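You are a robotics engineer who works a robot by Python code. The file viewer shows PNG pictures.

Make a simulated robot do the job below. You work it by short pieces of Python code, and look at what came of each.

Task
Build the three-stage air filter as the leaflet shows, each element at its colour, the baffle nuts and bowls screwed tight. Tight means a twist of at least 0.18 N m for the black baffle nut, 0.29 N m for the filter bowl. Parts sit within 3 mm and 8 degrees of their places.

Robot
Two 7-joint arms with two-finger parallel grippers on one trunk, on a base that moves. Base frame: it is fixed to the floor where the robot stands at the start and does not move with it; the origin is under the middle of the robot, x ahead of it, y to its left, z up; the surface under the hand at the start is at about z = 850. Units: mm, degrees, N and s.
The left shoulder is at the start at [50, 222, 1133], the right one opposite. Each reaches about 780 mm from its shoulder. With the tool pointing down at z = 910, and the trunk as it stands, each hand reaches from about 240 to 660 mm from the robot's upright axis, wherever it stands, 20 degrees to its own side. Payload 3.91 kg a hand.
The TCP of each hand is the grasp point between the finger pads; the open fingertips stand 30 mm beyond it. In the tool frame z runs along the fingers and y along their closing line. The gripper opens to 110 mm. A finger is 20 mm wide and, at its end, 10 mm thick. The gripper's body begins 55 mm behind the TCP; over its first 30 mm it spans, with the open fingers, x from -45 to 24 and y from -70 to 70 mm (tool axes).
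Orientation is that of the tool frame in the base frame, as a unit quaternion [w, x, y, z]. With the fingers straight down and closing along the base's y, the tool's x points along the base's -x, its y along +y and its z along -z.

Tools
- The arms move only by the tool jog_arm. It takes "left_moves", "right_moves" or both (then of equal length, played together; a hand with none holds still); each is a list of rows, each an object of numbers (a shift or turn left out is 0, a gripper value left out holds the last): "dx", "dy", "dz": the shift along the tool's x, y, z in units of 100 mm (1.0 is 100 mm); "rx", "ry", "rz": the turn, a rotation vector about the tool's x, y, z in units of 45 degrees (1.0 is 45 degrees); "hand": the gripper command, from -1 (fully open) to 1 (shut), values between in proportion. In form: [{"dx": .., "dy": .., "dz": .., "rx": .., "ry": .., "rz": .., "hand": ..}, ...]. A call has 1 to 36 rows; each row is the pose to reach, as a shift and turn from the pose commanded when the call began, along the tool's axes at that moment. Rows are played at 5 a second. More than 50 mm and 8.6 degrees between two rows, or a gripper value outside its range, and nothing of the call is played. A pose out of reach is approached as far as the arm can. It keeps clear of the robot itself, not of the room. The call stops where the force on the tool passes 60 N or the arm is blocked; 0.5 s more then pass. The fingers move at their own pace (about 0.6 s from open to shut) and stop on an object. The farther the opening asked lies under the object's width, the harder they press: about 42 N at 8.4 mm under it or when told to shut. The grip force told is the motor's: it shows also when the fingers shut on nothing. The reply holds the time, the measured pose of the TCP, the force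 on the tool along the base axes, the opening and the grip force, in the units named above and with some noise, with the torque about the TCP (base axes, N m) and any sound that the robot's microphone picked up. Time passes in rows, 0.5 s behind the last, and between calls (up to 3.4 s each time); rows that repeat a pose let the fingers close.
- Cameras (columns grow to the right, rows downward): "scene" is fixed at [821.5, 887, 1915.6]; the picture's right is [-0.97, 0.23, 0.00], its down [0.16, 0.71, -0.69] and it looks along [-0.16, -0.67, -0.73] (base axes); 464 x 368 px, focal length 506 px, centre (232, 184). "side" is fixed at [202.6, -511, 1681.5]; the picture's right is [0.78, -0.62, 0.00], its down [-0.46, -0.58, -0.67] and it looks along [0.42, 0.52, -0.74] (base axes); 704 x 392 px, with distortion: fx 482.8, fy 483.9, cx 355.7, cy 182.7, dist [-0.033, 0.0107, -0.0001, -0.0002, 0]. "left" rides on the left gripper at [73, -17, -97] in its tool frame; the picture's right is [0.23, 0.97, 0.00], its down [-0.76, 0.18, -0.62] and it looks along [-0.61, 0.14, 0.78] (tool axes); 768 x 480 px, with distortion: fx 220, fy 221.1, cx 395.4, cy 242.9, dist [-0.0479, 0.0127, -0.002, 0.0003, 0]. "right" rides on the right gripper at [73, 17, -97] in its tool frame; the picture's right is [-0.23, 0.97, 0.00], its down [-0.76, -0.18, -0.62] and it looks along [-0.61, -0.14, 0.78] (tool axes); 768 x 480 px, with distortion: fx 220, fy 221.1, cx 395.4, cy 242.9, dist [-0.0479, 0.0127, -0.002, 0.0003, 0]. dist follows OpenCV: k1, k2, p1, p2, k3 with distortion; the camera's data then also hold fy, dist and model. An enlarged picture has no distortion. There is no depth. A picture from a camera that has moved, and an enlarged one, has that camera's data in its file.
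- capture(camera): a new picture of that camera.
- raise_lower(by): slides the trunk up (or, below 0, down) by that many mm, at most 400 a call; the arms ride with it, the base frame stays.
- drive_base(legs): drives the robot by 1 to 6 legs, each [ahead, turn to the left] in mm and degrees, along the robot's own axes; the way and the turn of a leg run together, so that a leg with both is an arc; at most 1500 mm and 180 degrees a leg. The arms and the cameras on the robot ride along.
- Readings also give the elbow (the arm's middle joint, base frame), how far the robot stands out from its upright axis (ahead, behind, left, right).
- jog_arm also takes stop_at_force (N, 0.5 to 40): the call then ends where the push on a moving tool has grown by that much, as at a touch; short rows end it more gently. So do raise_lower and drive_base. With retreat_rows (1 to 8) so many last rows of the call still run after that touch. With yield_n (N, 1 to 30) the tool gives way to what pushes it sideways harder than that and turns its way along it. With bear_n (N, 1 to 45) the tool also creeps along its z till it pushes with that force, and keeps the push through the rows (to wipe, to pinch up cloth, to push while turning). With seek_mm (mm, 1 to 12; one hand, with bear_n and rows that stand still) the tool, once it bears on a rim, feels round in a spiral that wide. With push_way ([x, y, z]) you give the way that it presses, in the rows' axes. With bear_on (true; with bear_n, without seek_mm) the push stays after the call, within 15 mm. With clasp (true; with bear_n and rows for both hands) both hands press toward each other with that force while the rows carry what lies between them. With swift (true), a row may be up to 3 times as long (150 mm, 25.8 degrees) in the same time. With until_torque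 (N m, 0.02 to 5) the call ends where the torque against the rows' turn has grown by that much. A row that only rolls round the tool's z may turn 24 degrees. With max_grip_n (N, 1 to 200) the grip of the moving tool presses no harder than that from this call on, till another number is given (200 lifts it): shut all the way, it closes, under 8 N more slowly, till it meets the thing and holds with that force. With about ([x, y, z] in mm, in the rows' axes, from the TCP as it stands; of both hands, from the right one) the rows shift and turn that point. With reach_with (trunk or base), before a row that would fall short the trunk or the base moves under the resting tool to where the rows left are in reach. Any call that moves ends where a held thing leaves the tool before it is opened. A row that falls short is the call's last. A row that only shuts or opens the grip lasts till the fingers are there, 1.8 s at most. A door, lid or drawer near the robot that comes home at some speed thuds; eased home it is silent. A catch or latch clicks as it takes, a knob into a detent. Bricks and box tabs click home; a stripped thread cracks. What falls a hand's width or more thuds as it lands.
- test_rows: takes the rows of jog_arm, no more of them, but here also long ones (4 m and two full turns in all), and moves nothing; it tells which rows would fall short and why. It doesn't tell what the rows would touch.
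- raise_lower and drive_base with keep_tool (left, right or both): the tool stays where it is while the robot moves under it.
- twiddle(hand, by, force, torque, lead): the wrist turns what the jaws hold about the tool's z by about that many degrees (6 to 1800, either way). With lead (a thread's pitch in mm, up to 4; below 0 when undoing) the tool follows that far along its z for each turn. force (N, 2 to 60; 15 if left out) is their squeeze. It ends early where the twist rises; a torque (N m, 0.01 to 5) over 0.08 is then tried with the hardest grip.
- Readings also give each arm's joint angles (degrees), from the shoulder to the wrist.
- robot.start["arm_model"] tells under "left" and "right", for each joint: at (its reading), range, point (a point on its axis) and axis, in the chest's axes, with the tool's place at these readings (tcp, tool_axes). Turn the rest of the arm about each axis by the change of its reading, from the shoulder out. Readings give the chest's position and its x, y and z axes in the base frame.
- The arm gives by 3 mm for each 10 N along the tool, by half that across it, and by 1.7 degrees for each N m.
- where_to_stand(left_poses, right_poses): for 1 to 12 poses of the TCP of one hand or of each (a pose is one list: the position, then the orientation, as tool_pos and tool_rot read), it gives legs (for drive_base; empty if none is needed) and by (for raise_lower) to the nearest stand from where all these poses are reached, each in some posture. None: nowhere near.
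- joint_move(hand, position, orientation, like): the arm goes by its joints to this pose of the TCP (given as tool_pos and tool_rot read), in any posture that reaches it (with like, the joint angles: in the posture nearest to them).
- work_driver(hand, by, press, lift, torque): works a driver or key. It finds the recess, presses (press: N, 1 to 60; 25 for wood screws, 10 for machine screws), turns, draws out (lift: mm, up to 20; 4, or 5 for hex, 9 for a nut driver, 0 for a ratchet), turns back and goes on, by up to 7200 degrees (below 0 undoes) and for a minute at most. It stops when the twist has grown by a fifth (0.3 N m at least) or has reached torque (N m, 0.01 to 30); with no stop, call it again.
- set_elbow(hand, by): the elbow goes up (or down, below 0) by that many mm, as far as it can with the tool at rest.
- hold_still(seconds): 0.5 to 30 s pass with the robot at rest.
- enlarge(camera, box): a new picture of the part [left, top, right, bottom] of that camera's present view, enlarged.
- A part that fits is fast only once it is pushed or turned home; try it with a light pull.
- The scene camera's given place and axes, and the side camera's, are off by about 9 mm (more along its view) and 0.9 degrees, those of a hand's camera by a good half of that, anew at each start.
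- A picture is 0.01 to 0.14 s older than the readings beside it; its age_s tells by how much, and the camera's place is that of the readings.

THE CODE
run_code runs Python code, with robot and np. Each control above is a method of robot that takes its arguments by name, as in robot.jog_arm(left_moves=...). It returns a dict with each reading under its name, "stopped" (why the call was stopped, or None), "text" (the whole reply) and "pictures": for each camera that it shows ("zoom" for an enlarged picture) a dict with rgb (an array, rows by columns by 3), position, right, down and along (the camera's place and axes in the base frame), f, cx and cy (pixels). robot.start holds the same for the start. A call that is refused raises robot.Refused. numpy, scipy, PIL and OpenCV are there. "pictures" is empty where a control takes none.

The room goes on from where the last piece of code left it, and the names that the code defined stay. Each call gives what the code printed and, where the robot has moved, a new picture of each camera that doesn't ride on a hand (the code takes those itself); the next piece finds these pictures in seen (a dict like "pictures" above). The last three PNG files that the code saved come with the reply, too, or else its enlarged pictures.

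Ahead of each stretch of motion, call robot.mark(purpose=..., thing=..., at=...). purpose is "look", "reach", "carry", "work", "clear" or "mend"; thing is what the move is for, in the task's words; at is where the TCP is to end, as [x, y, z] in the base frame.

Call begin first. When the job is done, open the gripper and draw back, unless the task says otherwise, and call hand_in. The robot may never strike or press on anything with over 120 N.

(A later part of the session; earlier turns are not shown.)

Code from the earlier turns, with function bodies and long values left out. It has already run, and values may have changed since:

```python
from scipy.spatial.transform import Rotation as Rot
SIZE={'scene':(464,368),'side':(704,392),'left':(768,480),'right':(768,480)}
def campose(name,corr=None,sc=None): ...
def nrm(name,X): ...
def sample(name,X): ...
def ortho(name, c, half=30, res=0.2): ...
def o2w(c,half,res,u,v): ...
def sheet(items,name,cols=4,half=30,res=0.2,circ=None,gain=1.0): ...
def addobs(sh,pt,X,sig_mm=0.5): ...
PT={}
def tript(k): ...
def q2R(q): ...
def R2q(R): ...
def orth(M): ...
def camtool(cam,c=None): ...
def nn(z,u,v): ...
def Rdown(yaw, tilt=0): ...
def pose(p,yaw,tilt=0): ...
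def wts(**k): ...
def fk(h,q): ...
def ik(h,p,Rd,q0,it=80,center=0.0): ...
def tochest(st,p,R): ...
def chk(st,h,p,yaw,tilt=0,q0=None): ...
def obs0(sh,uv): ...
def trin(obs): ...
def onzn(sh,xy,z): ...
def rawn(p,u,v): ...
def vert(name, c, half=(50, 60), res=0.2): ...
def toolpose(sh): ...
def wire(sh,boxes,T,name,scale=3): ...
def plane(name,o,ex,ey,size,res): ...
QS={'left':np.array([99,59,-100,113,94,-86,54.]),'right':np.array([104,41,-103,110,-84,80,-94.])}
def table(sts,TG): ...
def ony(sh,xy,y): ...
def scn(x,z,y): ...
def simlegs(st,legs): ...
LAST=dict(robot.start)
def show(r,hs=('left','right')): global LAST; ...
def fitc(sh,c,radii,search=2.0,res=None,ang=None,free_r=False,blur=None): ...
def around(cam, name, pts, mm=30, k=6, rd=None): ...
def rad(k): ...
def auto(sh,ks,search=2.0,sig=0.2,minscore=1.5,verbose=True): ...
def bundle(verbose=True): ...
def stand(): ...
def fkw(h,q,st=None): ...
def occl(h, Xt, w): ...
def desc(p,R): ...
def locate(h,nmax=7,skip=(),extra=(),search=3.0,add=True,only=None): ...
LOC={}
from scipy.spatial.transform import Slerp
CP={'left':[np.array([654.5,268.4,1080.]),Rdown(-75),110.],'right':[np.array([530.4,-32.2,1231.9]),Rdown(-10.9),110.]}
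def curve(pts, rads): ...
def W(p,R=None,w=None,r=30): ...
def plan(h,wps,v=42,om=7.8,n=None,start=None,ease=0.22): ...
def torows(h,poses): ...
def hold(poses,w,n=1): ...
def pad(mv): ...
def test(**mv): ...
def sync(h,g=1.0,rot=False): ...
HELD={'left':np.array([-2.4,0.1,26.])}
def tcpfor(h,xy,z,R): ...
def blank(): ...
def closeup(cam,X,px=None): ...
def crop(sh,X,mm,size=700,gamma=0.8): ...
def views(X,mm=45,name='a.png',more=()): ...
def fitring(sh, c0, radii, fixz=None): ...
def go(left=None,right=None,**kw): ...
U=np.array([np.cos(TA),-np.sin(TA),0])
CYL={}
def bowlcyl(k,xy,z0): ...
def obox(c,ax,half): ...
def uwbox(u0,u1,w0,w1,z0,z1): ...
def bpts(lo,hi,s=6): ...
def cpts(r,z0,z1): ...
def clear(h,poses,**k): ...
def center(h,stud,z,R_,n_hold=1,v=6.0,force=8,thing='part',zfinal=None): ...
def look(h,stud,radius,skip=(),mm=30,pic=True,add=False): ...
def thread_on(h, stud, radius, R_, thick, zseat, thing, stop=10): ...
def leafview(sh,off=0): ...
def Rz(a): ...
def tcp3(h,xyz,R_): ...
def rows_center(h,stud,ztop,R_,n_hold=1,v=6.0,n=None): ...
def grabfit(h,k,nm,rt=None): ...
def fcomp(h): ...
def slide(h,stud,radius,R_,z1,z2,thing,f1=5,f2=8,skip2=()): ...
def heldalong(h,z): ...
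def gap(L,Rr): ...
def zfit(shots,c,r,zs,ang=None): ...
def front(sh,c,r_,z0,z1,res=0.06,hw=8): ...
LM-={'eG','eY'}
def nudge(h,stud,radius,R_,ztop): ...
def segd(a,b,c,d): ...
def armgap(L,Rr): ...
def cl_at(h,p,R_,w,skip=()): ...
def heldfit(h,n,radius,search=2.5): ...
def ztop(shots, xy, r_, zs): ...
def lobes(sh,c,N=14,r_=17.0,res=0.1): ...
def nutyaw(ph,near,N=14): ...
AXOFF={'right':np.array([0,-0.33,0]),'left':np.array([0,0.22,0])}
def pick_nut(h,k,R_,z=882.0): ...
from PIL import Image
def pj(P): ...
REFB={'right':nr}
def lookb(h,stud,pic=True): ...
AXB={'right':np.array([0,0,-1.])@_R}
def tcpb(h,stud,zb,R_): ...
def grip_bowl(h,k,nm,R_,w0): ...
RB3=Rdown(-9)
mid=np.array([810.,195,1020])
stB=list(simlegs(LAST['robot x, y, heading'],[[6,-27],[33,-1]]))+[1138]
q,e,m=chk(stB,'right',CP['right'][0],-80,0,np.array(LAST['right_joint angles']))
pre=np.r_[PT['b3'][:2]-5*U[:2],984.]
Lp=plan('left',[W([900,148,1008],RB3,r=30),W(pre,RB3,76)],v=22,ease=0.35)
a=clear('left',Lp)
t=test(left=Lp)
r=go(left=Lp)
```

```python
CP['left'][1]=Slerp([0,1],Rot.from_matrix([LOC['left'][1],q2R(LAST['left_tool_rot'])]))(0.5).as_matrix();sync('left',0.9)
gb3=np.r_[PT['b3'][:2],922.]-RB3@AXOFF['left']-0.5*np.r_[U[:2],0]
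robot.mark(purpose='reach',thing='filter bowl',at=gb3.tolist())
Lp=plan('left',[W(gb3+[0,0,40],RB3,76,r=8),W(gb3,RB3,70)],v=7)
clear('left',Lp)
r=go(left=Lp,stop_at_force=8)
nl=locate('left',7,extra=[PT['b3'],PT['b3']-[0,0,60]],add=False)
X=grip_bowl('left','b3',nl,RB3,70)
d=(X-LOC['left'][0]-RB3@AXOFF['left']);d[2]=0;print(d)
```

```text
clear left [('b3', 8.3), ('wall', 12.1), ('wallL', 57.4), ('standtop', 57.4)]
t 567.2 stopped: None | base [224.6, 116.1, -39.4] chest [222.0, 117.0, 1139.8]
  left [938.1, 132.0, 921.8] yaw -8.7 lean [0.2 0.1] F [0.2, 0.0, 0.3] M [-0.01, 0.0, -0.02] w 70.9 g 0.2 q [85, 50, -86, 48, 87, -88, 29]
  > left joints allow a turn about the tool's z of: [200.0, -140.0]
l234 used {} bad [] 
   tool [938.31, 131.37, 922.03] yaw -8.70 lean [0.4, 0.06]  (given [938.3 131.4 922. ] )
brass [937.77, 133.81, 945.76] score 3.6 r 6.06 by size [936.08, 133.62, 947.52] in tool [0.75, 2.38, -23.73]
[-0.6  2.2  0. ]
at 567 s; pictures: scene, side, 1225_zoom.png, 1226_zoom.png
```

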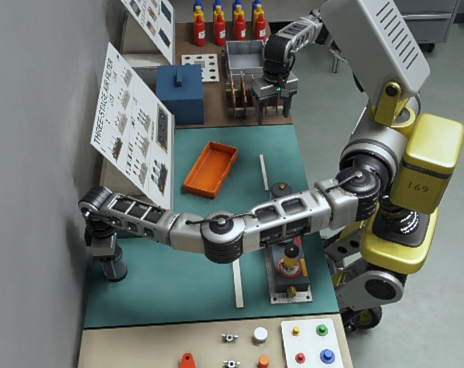

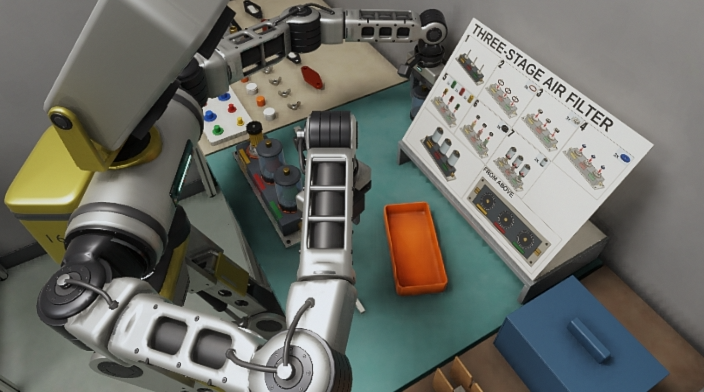

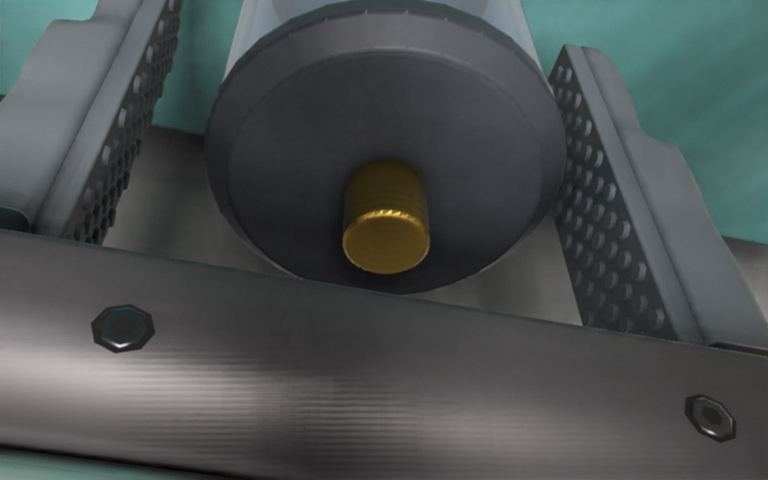

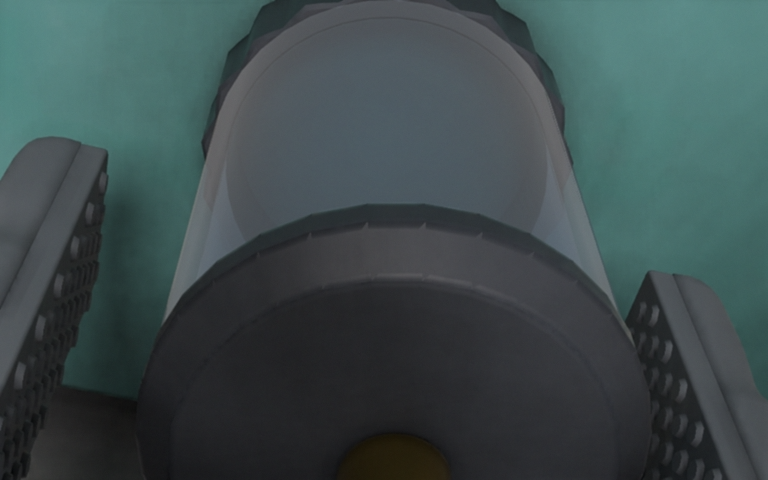

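```python
g=CP['left'][0]+0.8*d
LM.discard('b3');CYL.pop('b3')
r=go(left=[[g,RB3,70.],[g,RB3,70.],[g,RB3,0.]],max_grip_n=30)
nl=locate('left',7,extra=[PT['b3'],PT['b3']-[0,0,60],PT['b3']-[0,0,90]],add=False)
X=grip_bowl('left','b3',nl,RB3,70);HELD['left']=(X-LOC['left'][0])@LOC['left'][1]
REFB['left']=nl;AXB['left']=np.array([0,0,-1.])@LOC['left'][1];print(AXB['left'].round(4).tolist())
sheet([(nl,X,'top',[5.92]),(nl,np.r_[X[:2],862.5],'collar',[26,28])],'a.png',cols=2,half=36,res=0.1,gain=1.5)
for p in ([640,262,1078],[680,262,1078],[720,250,1070],[760,230,1060]):
    for s_ in (stand(),[194.4,141.6,-11.4,1140]):
        q,e,m=chk(s_,'left',p,5,0,QS['left']);x,R_,P=fkw('left',q,s_);print(p,q.round(),round(e,1),round(m),P[3].round())
```

```text
t 569.1 stopped: None | base [224.6, 116.1, -39.4] chest [221.8, 117.1, 1139.9]
  left [938.5, 134.8, 923.3] yaw -8.7 lean [0. 0.] F [0.0, 0.5, 2.0] M [-0.01, -0.01, 0.0] w 53.9 g 25.2 q [85, 50, -86, 48, 87, -88, 29]
  > left joints allow a turn about the tool's z of: [200.0, -140.0]
l235 used {} bad [] 
   tool [938.95, 132.4, 923.81] yaw -8.63 lean [0.07, 0.09]  (given [939.  132.4 923.8] )
brass [939.94, 132.57, 945.76] score 3.6 r 6.13 by size [937.36, 132.36, 948.49] in tool [-0.98, 0.36, -21.95]
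[0.0011, -0.0017, 1.0]
[640, 262, 1078] [  73.  104.  -45.  133.  114. -108.   78.] 0.1 7 [ 545.  517. 1171.]
[640, 262, 1078] [115.  49. -98. 106. 109. -97.  73.] 0.0 18 [ 516.  520. 1228.]
[680, 262, 1078] [  82.   99.  -54.  125.  108. -112.   74.] 0.0 3 [ 569.  503. 1155.]
[680, 262, 1078] [114.  46. -98.  96. 107. -97.  67.] 0.0 18 [ 528.  504. 1227.]
[720, 250, 1070] [  95.   93.  -70.  117.  102. -112.   71.] 0.0 3 [ 595.  484. 1147.]
[720, 250, 1070] [110.  40. -98.  85. 105. -97.  61.] 0.0 18 [ 545.  476. 1222.]
[760, 230, 1060] [ 103.   86.  -82.  108.   98. -109.   68.] 0.0 6 [ 618.  461. 1152.]
[760, 230, 1060] [107.  32. -97.  71. 103. -96.  55.] 0.0 19 [ 563.  438. 1213.]
at 569 s; pictures: scene, side, a.png
```

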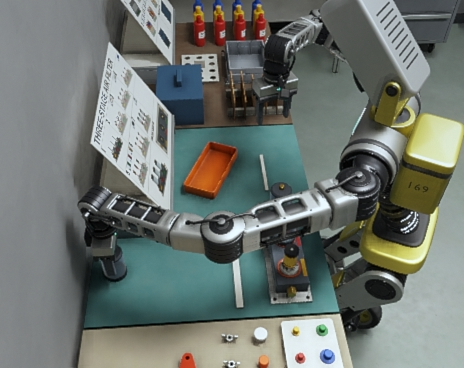

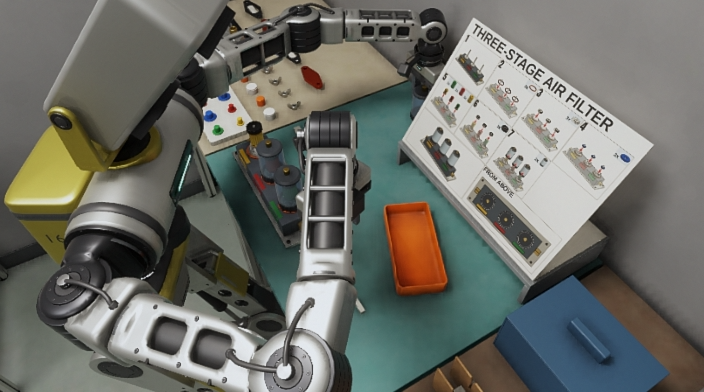

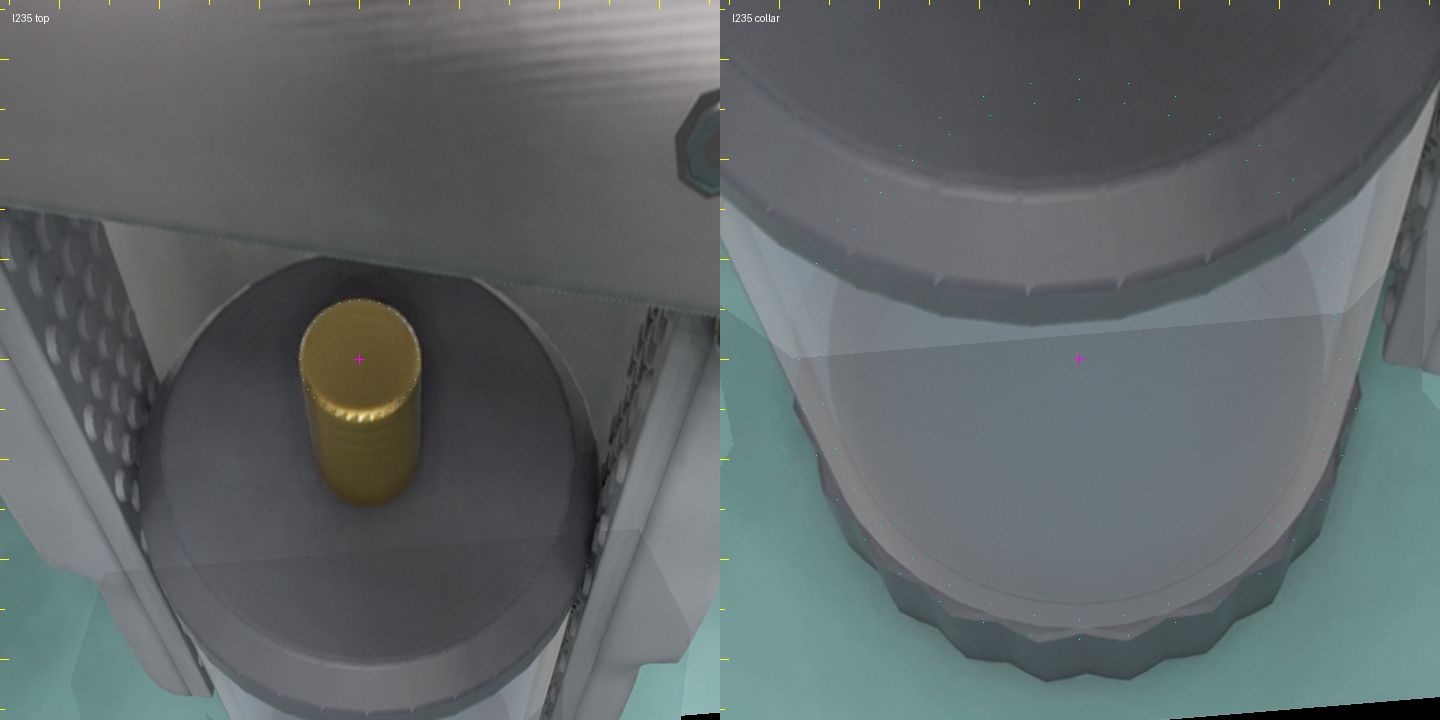

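```python
o,_=campose(nl);tp,tR,_=LOC['left'];oc=(o-tp)@tR;dd=HELD['left']-oc;HELD['left']=oc+dd*(-23.9-oc[2])/dd[2];print(HELD['left'].round(2).tolist())
RY_=Rdown(10);mid2=np.array([760.,212,1045])
c=CP['left'][0]
Lp=plan('left',[W(c+[-8,2,45],RB3,r=35),W(mid2,RY_)],v=26,ease=0.3)
print(len(Lp));a=clear('left',Lp,held=(28,-10,73.5));t=test(left=Lp)
assert a>8 and 'every row' in t['text']
robot.mark(purpose='carry',thing='filter bowl',at=tcpb('left','tY',982,RY_).tolist())
r=go(left=Lp)
assert not r['stopped'] and r['left_grip_width']>50
r=robot.drive_base(legs=[[-33,1],[-6,27]],keep_tool='both')
show(r)
nl=locate('left',7,extra=[np.array(r['left_tool_pos'])+[0,0,24]],add=False,search=6)
tp,tR,_=LOC['left'];X,s=fitc(nl,tp+tR@HELD['left'],5.92,1.5,blur=0.12);print(((X-tp)@tR).round(2).tolist(),s)
```

```text
[0.82, -0.06, -23.9]
14
clear left [('wall', 13.0), ('leaflet', 63.5), ('wallL', 66.6), ('standtop', 66.6)]
test: every row is in reach
t 572.3 stopped: None | base [224.6, 116.1, -39.4] chest [222.0, 117.0, 1139.8]
  left [760.8, 211.1, 1044.2] yaw 10.2 lean [-0.   0.1] F [0.8, 0.1, -0.6] M [-0.01, 0.02, 0.02] w 53.9 g 25.1 q [93, 84, -75, 109, 96, -107, 75]
  > left joints allow a turn about the tool's z of: [240.0, -90.0]
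t 577.8 stopped: None | base [190.0, 142.0, -12.0] chest [190.8, 140.4, 1141.3]
  left [761.9, 206.2, 1044.3] yaw 9.5 lean [0.1 0. ] F [0.6, -0.5, -0.5] M [0.01, -0.01, 0.0] w 53.9 g 25.9 q [96, 29, -82, 69, 91, -102, 62]
  right [457.4, -140.6, 1069.9] yaw -80.2 lean [-0.1  0.2] F [0.1, 0.4, -0.4] M [0.03, -0.01, -0.01] w 68.7 g 0.0 q [96, 60, -70, 128, -71, 108, -41]
l236 used {} bad [] 
   tool [761.93, 205.63, 1045.07] yaw 9.49 lean [0.13, 0.02]  (given [ 761.9  205.6 1045.1] )
[0.76, -0.05, -23.9] 3.22430805641581
at 578 s; pictures: scene, side, 1240_zoom.png
```

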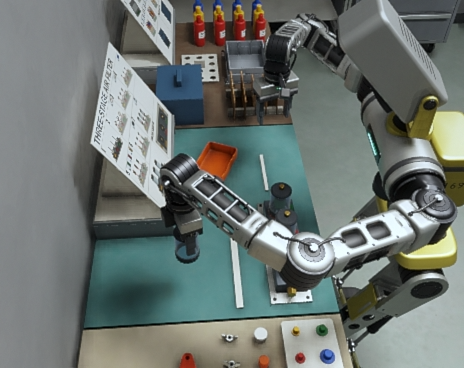

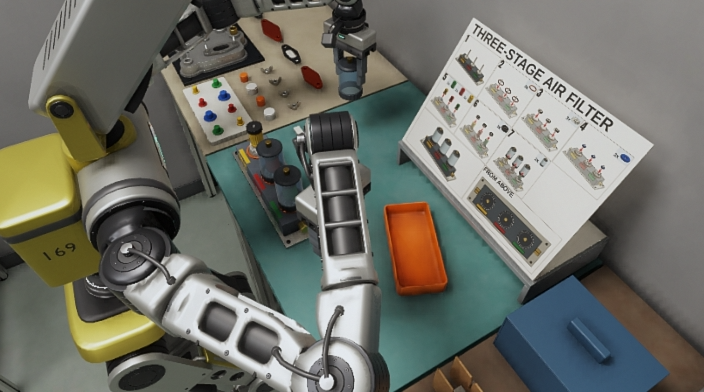

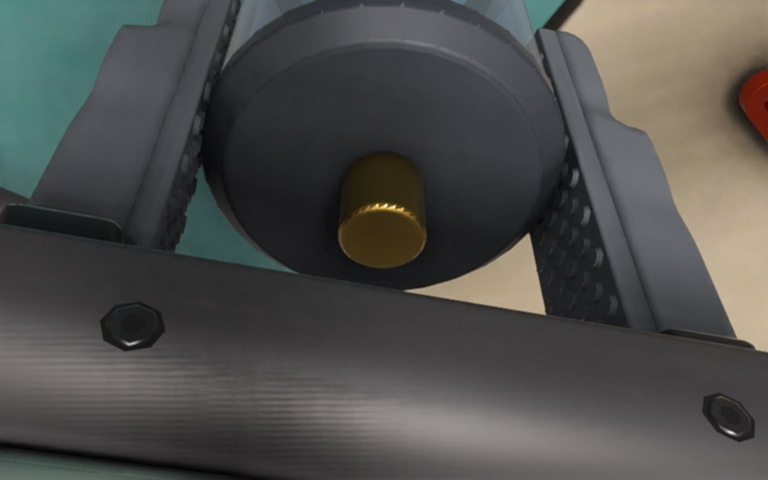

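```python
CP['left']=[np.array([761.9,205.9,1044.7]),Rdown(9.5),0.]
CP['right']=[np.array(LAST['right_tool_pos']),q2R(LAST['right_tool_rot']),68.7]
RY_=Rdown(15)
pY=tcpb('left','tY',983,RY_)
Lp=plan('left',[W([640,232,1078],Rdown(12),r=60),W(pY+[14,-1,14],RY_,r=14),W(pY,RY_)],v=25,ease=0.3)
print(len(Lp));a=clear('left',Lp,held=(28,-10,73.5));armgap(Lp,[list(CP['right'])]);t=test(left=Lp)
assert a>6 and 'every row' in t['text']
r=go(left=Lp)
n,X,B=lookb('left','tY')
X_,s_=fitc(n,PT['tY'],3.0,3.0,blur=0.15);print('stud seen through bowl',(X_-PT['tY']).round(2).tolist(),round(s_,2))
```

```text
15
clear left [('stY', 14.2), ('BR', 36.1), ('stR', 46.1), ('manifold', 86.3)]
arm axes apart [377, 372, 366, 357, 348, 340, 333, 327, 322, 319, 317, 316, 316, 317, 317] {'left': [99.0, 53.0, -75.0, 131.0, 109.0, -103.0, 108.0], 'right': [96.0, 60.0, -70.0, 128.0, -71.0, 108.0, -41.0]}
test: every row is in reach
t 581.3 stopped: None | base [190.0, 142.0, -12.0] chest [190.8, 139.9, 1142.1]
  left [526.4, 248.2, 1054.7] yaw 14.7 lean [ 0.2 -0.1] F [0.0, -0.8, -1.1] M [0.0, -0.03, 0.02] w 53.9 g 25.1 q [102, 53, -79, 131, 109, -100, 107]
  > left joints allow a turn about the tool's z of: [280.0, -70.0]
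l237 used {'b2': (0.03, 3.0), 'sC': (0.05, 3.6)} bad [] 
   tool [525.06, 247.63, 1055.5] yaw 14.71 lean [0.13, -0.15]  (given [ 525.6  248.  1056.1] )
top [524.32, 247.46, 1079.4] score 3.2 in tool [0.72, -0.06, -23.9] | top off [-0.25, -1.32] bottom off [-0.08, -1.76] z 982.10 | cmd-loc [0.34, 1.61, 0.9]
stud seen through bowl [-0.16, 0.17, 0.0] 2.4
at 581 s; pictures: scene, side, b.png
```

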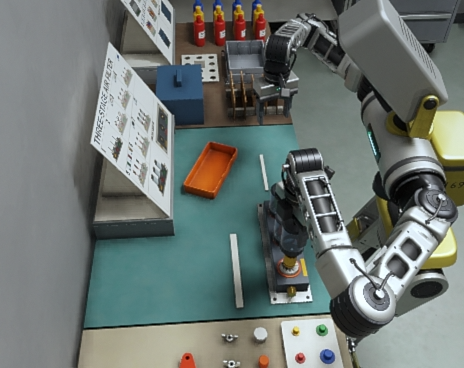

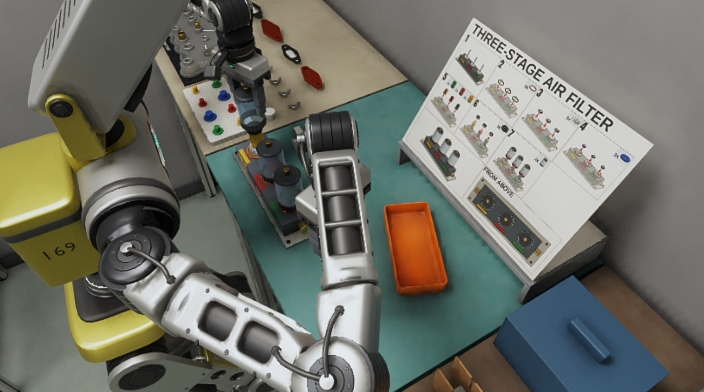

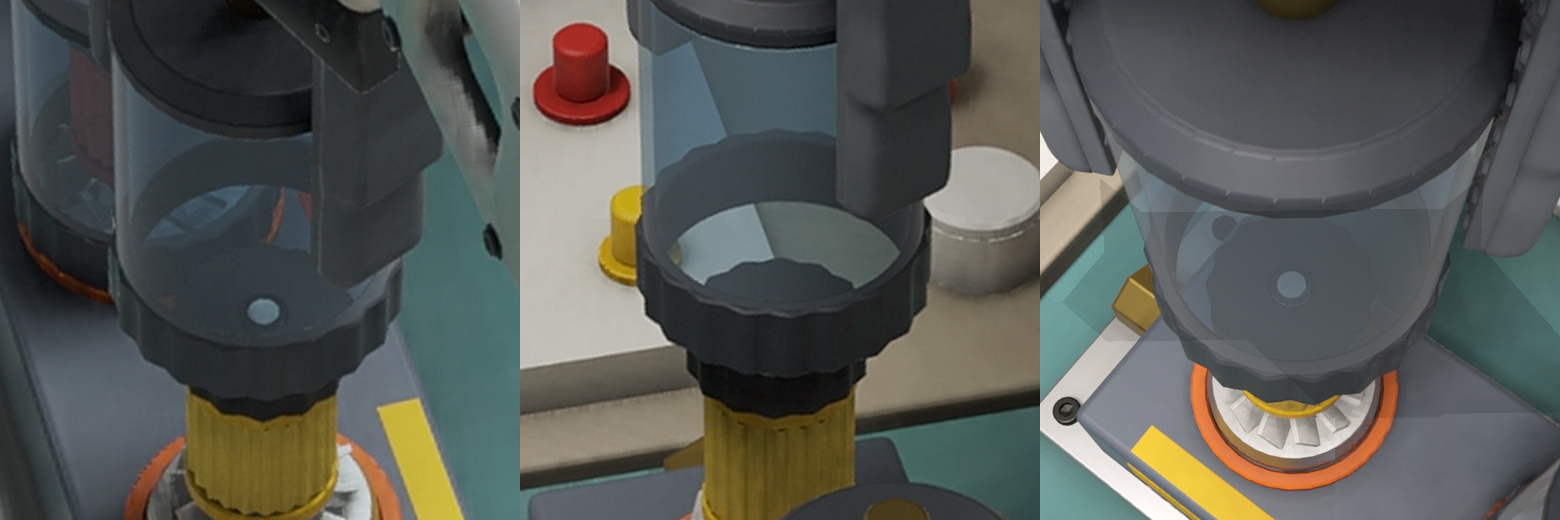

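```python
HELD['left']=(X-LOC['left'][0])@LOC['left'][1]
sync('left',0.85);LM.discard('tY')
p=tcpb('left','tY',912,RY_);c=CP['left'][0]
robot.mark(purpose='carry',thing='filter bowl',at=tcpb('left','tY',905,RY_).tolist())
r=go(left=plan('left',[W([p[0],p[1],c[2]-7],RY_,r=3),W(p,RY_)],v=7),stop_at_force=6)
n,X,B=lookb('left','tY')
```

```text
t 584.8 stopped: None | base [190.0, 142.0, -12.0] chest [190.8, 139.9, 1142.1]
  left [526.4, 249.1, 984.5] yaw 14.7 lean [ 0.2 -0.1] F [0.5, -0.2, -0.4] M [-0.02, 0.02, -0.03] w 53.9 g 25.5 q [93, 55, -85, 135, 96, -94, 107]
  > left joints allow a turn about the tool's z of: [280.0, -60.0]
l240 used {'b2': (0.02, 2.8), 'sC': (0.05, 2.8)} bad [] 
   tool [525.38, 248.6, 985.75] yaw 14.80 lean [0.17, -0.06]  (given [526.1 249.4 985.9] )
top [524.61, 248.4, 1009.65] score 3.4 in tool [0.73, -0.03, -23.9] | top off [0.03, -0.38] bottom off [0.27, -0.66] z 912.35 | cmd-loc [-0.07, 0.61, -0.35]
at 585 s; pictures: scene, side, b.png
```

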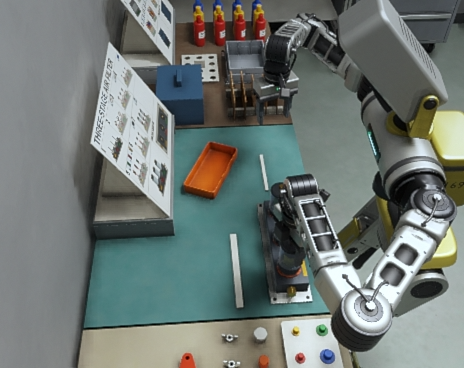

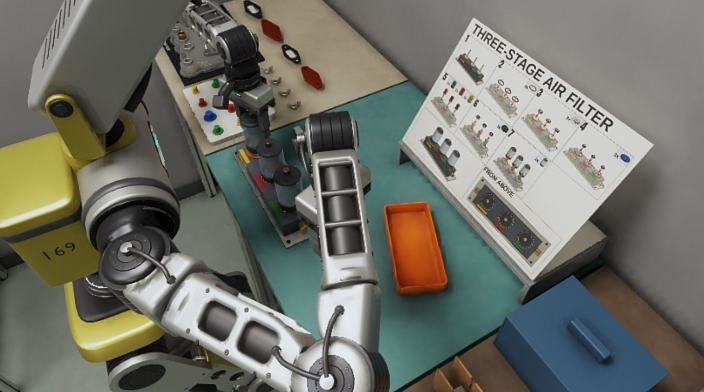

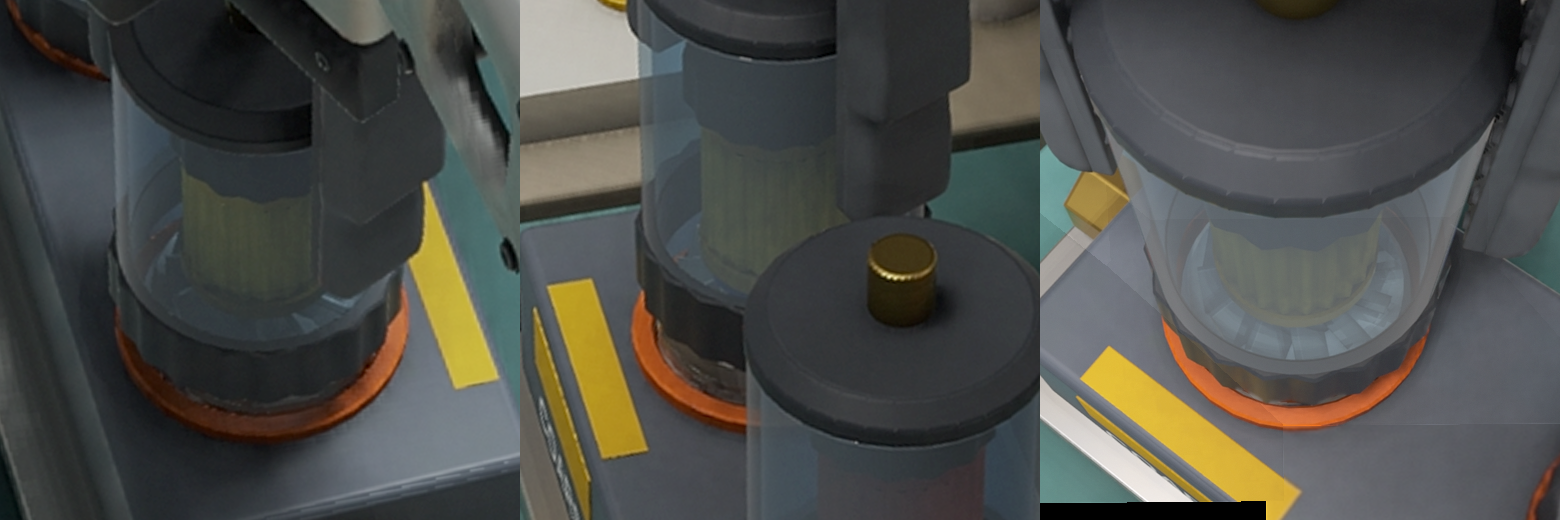

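```python
sync('left',0.9)
p=tcpb('left','tY',900,RY_)+[-0.5,0,0];c=CP['left'][0];top=np.array([p[0],p[1],c[2]])
r=go(left=[[top,RY_,0.]]*1+plan('left',[W(p,RY_)],v=1.8,ease=0.2,start=[top,RY_,0.]),stop_at_force=4)
n,X,B=lookb('left','tY')
```

```text
!! left ended 5.1 mm from its aim
t 586.8 stopped: stopped in row 7 (left hand): the force on the tool changed by as much as was asked; the commanded pose now lies on the row's line, as far along as the tool got | base [190.0, 142.0, -12.0] chest [190.8, 139.8, 1142.1]
  left [524.5, 250.3, 978.4] yaw 14.6 lean [ 0.1 -0.1] F [-0.3, -1.4, 0.1] M [0.13, -0.09, 0.03] w 53.9 g 25.5 q [92, 55, -86, 135, 95, -93, 107]
  > left joints allow a turn about the tool's z of: [280.0, -60.0]
  > stopped in row 7 (left hand): the force on the tool changed by as much as was asked; the commanded pose now lies on the row's line, as far along as the tool got
l243 used {'b2': (0.04, 2.7), 'sC': (0.05, 2.8)} bad [] 
   tool [524.33, 248.86, 979.19] yaw 14.70 lean [0.05, -0.24]  (given [524.5 249.6 979.4] )
top [523.38, 248.65, 1003.09] score 3.5 in tool [0.98, -0.06, -23.9] | top off [-1.19, -0.13] bottom off [-1.17, -0.72] z 905.79 | cmd-loc [0.48, 0.35, -0.75]
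at 587 s; pictures: scene, side, b.png
```

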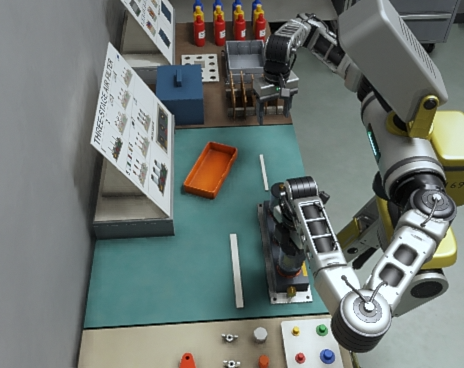

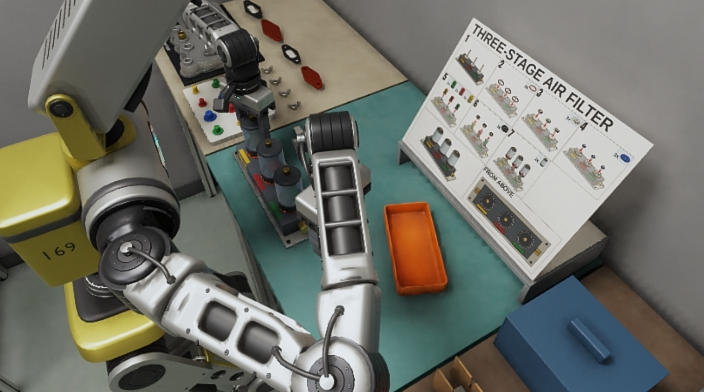

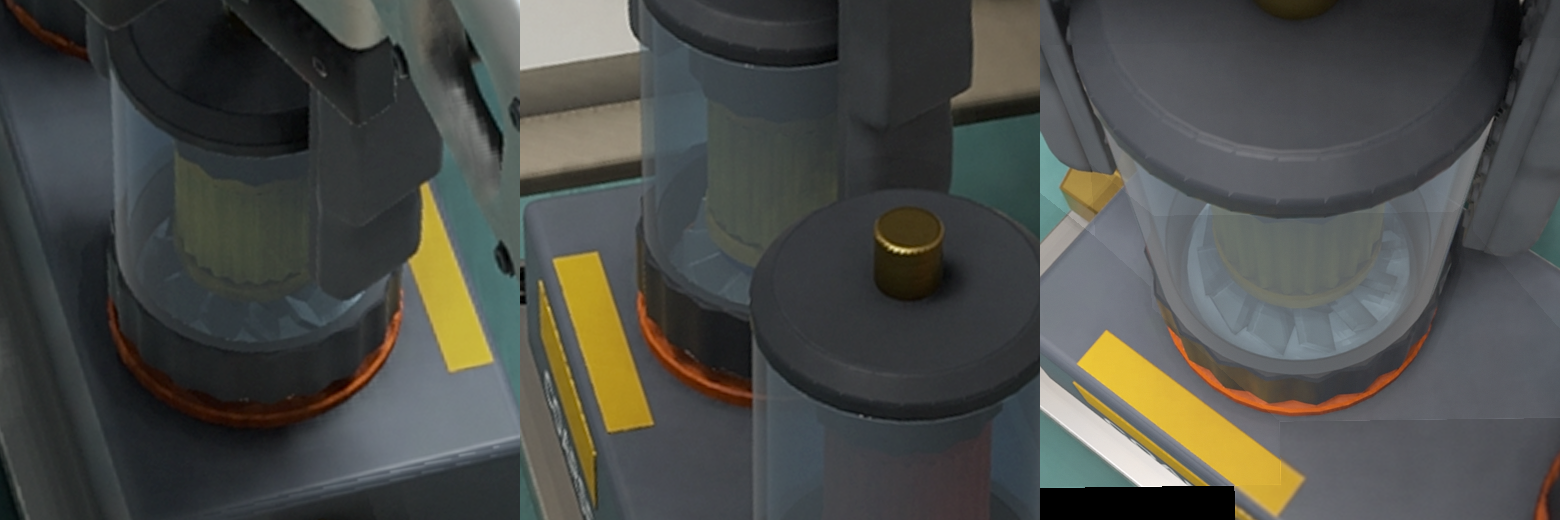

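```python
robot.mark(purpose='work',thing='filter bowl',at=[524.5,248.8,973.5])
r=robot.twiddle(hand='left',by=1080,force=20,torque=0.42,lead=2.6)
show(r,['left'])
n=locate('left',7,skip=['sA','sB'],extra=[np.r_[PT['tY'][:2],997],np.r_[PT['tY'][:2],905]],add=False)
ztop([n],PT['tY'][:2],5.92,[997.6])
ns=views(np.r_[PT['tY'][:2],905],50,'b.png',more=[n])
```

```text
t 630.7 stopped: the twist at the wrist rose to the torque asked for | base [190.0, 142.0, -12.0] chest [190.8, 139.9, 1142.1]
  left [523.4, 247.7, 973.7] yaw -121.8 lean [-0.  -0.4] F [0.4, -0.2, -0.5] M [-0.02, -0.04, 0.02] w 68.4 g 0.0 q [68, 51, -61, 135, 89, -108, -29]
  > fingers rolled: 725.0
  > strokes: 6
  > stopped: the twist at the wrist rose to the torque asked for
l246 used {'sD': (0.08, 3.4), 'sC': (0.06, 3.5)} bad [] 
   tool [524.45, 248.63, 977.14] yaw -121.75 lean [-0.1, -0.47]  (given [523.2 246.9 975.4] )
l246 z 1000.23 side 0.03 score 3.0
at 631 s; pictures: scene, side, b.png
```

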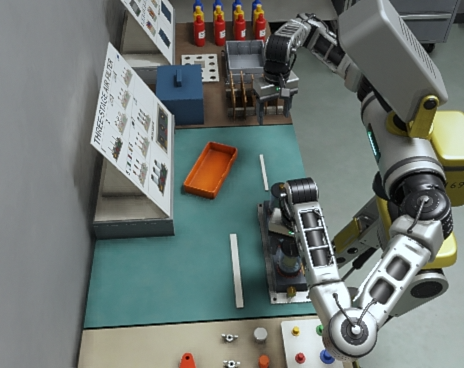

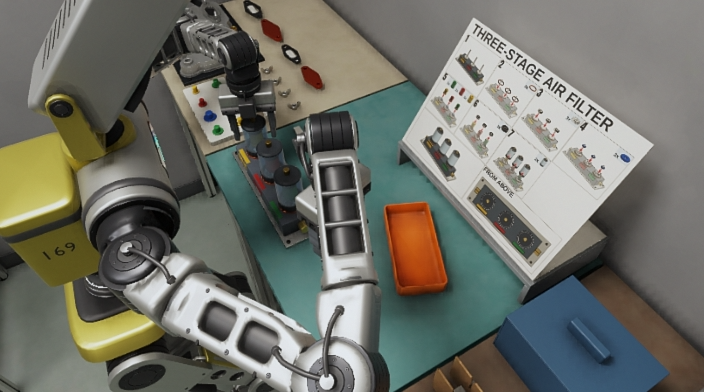

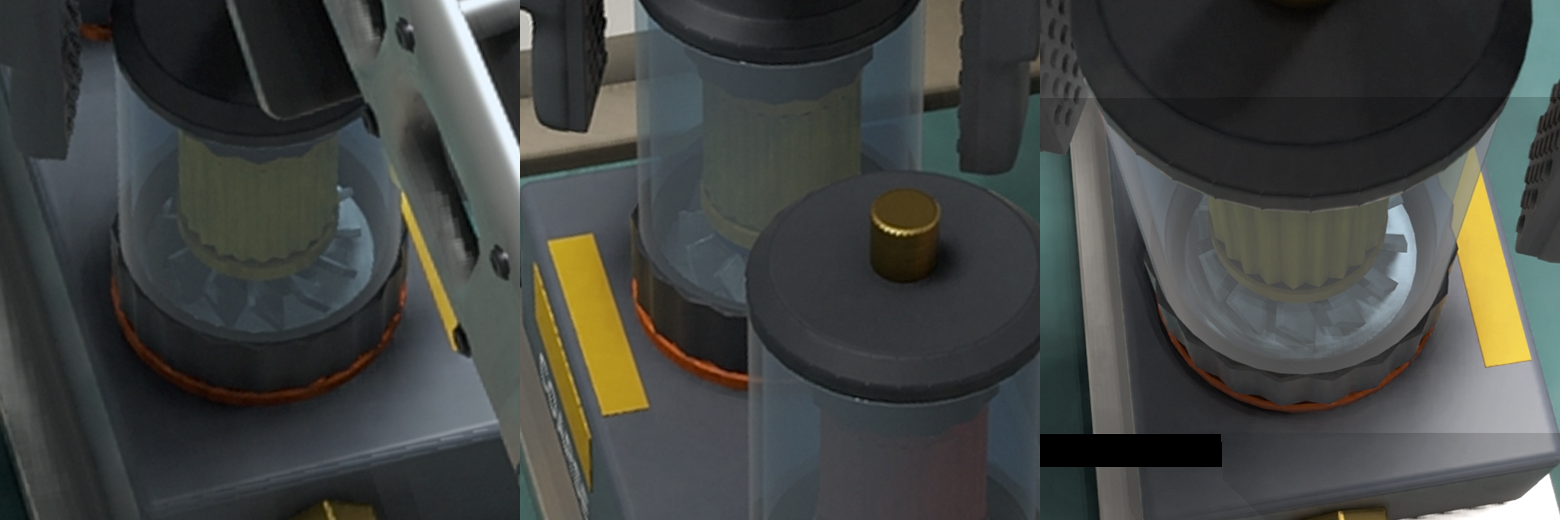

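```python
bowlcyl('BY',PT['tY'][:2].copy(),900.3)
CP['left']=[np.array([524.5,248.7,974.5]),q2R(LAST['left_tool_rot']),68.4]
end=np.array([640,400,1075.])
Lp=plan('left',[W(CP['left'][0]+[0,0,82],w=74,r=25),W(end,Rdown(-90),100)],n=15,ease=0.3)
a=clear('left',Lp);t=test(left=Lp)
assert a>6 and 'every row' in t['text']
robot.mark(purpose='clear',thing='filter bowl',at=end.tolist())
r=go(left=Lp)
for cam in ('side','scene'):
    for k in ('tG','tR','tY'):
        X0=np.r_[PT[k][:2],997.6];nm=closeup(cam,X0);print(k,end=' ');ztop([nm],PT[k][:2],5.92,[997.6])
ims=[]
for cam in ('side','scene'):
    X0=np.r_[PT['tR'][:2],935];nm=closeup(cam,X0,px=SIZE[cam][0]/(3.2 if cam=='side' else 3.0));ims.append(crop(nm,X0,150,800))
S=Image.new('RGB',(1600,800));S.paste(ims[0],(0,0));S.paste(ims[1],(800,0));S.save('a.png')
Image.fromarray(robot.enlarge(camera='side',box=[395,10,660,290])['pictures']['zoom']['rgb']).resize((1408,780),Image.LANCZOS).save('b.png')
```

```text
clear left [('BY', 7.7), ('stY', 16.5), ('BR', 44.9), ('manifold', 47.1)]
test: every row is in reach
t 634.0 stopped: None | base [190.0, 142.0, -12.0] chest [190.5, 141.9, 1140.3]
  left [637.8, 401.6, 1073.7] yaw -89.9 lean [ 0.2 -0.4] F [-0.4, -0.3, -0.6] M [0.0, 0.04, -0.01] w 99.4 g 0.1 q [94, 71, -70, 108, 99, -111, -40]
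  > left joints allow a turn about the tool's z of: [130.0, -210.0]
tG sd249 z 997.72 side 0.05 score 2.6
tR sd250 z 997.66 side 0.06 score 2.3
tY sd251 z 997.66 side 0.07 score 2.3
tG sc252 z 997.84 side 0.07 score 2.6
tR sc253 z 997.91 side 0.07 score 1.9
tY sc254 z 995.79 side 0.61 score 0.5
at 634 s; pictures: scene, side, a.png, b.png
```

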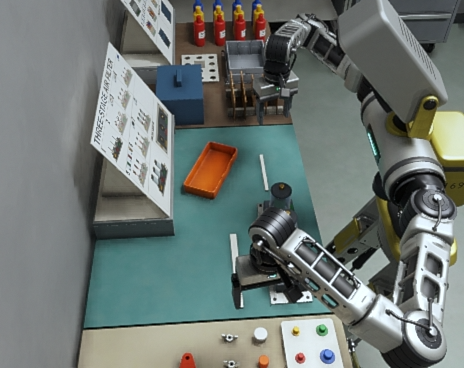

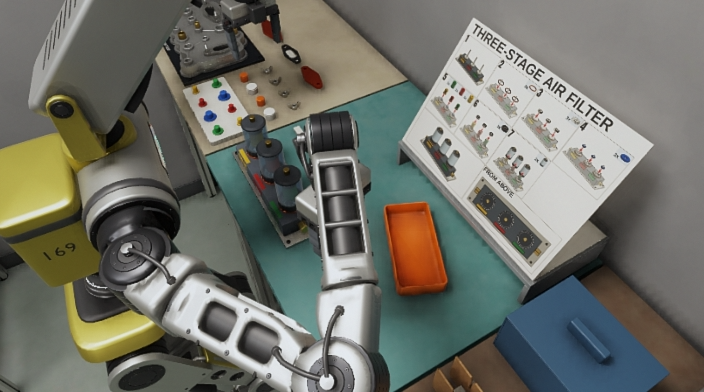

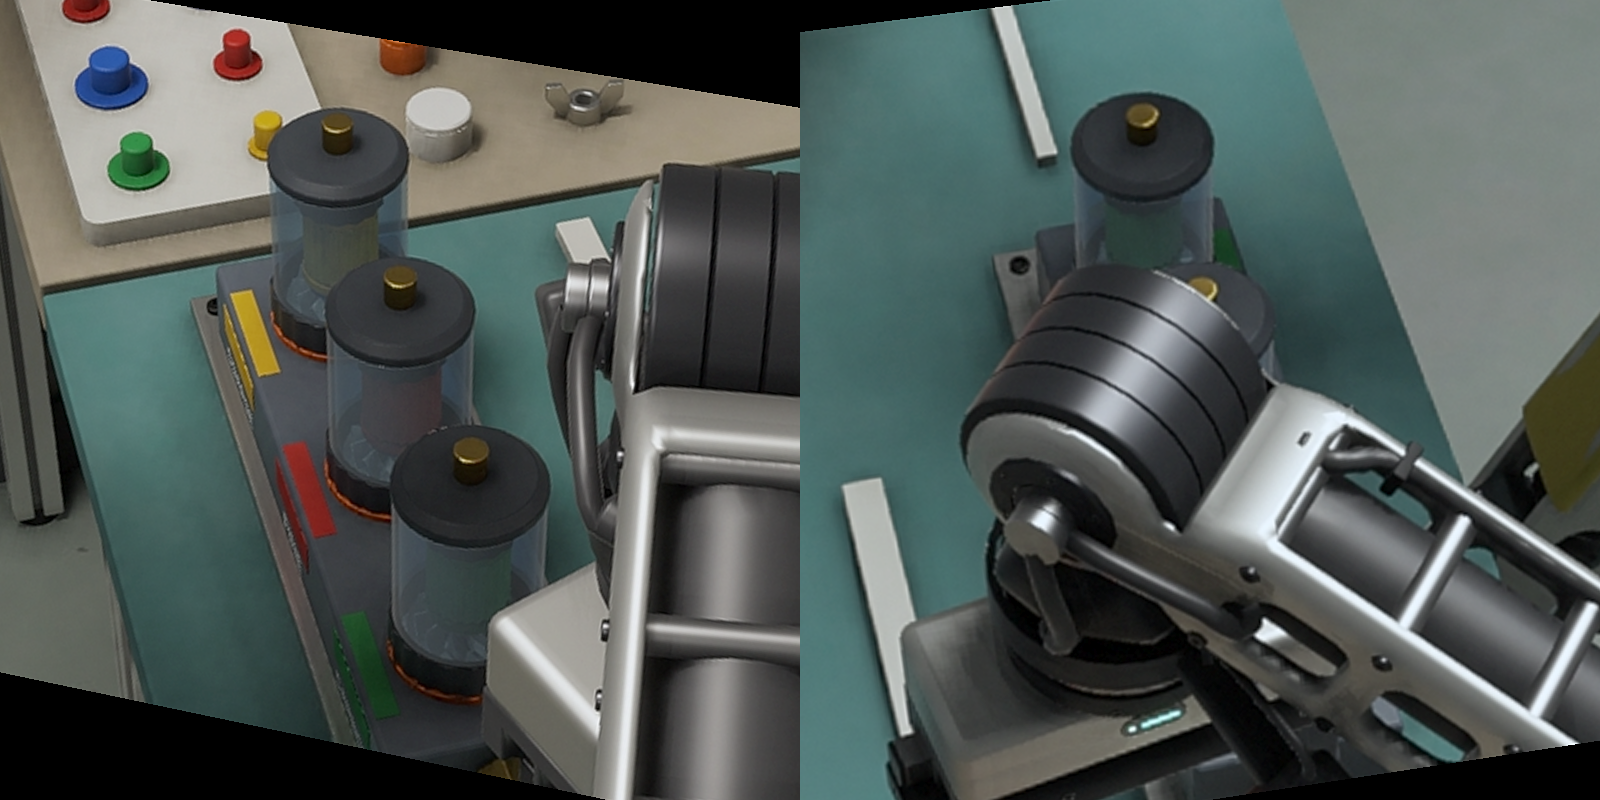

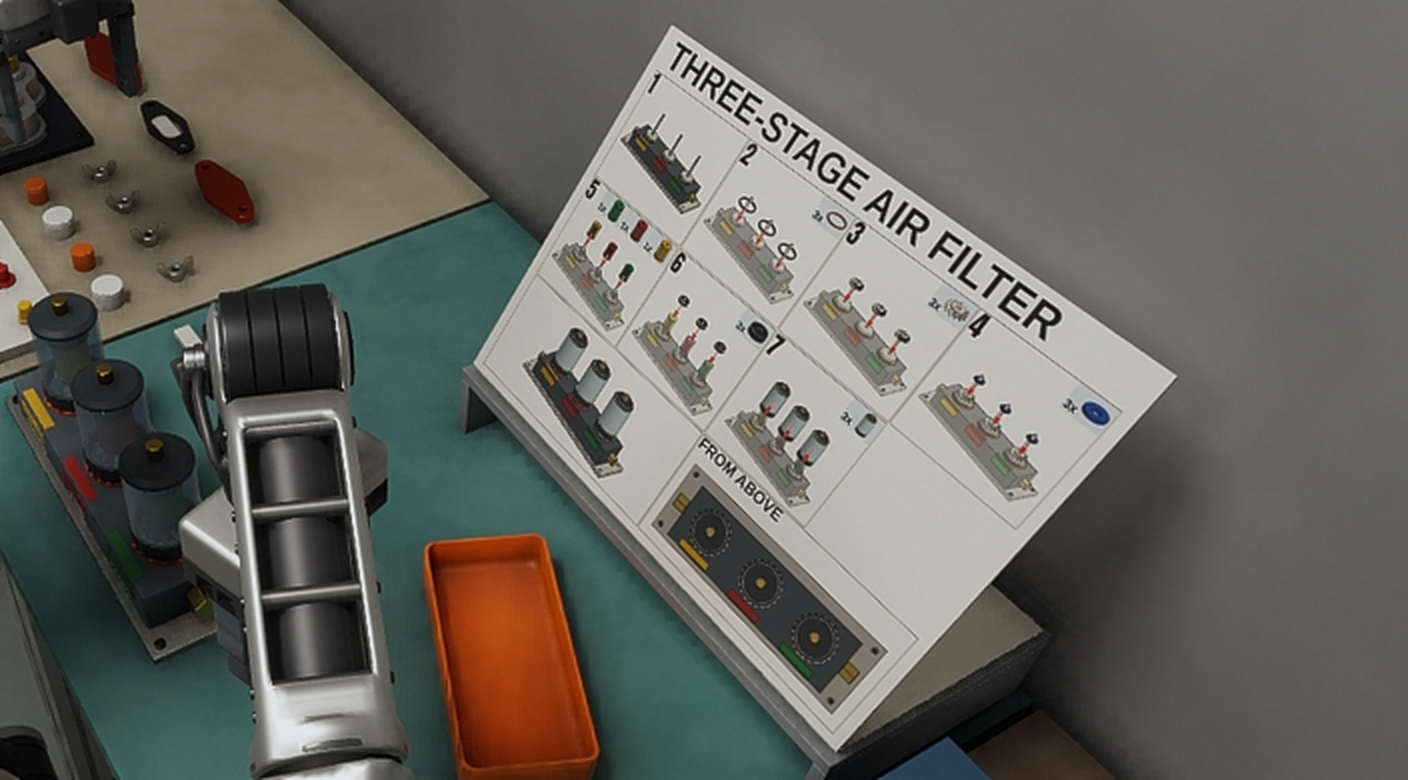

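```python
a0=robot.start['pictures']['scene']['rgb'];a1=robot.capture(camera='scene')['pictures']['scene']['rgb']
b0=robot.start['pictures']['side']['rgb'];b1=robot.capture(camera='side')['pictures']['side']['rgb']
Image.fromarray(np.hstack([a0,a1])).resize((1670,662),Image.LANCZOS).save('a.png')
Image.fromarray(np.vstack([b0,b1])).resize((1126,1254),Image.LANCZOS).save('b.png')
print(LAST['left_tool_pos'],LAST['left_grip_width'],LAST['right_tool_pos'],LAST['right_grip_width'])
```

```text
[637.8, 401.6, 1073.7] 99.4 [457.5, -140.5, 1069.9] 68.7
at 634 s; pictures: a.png, b.png
```

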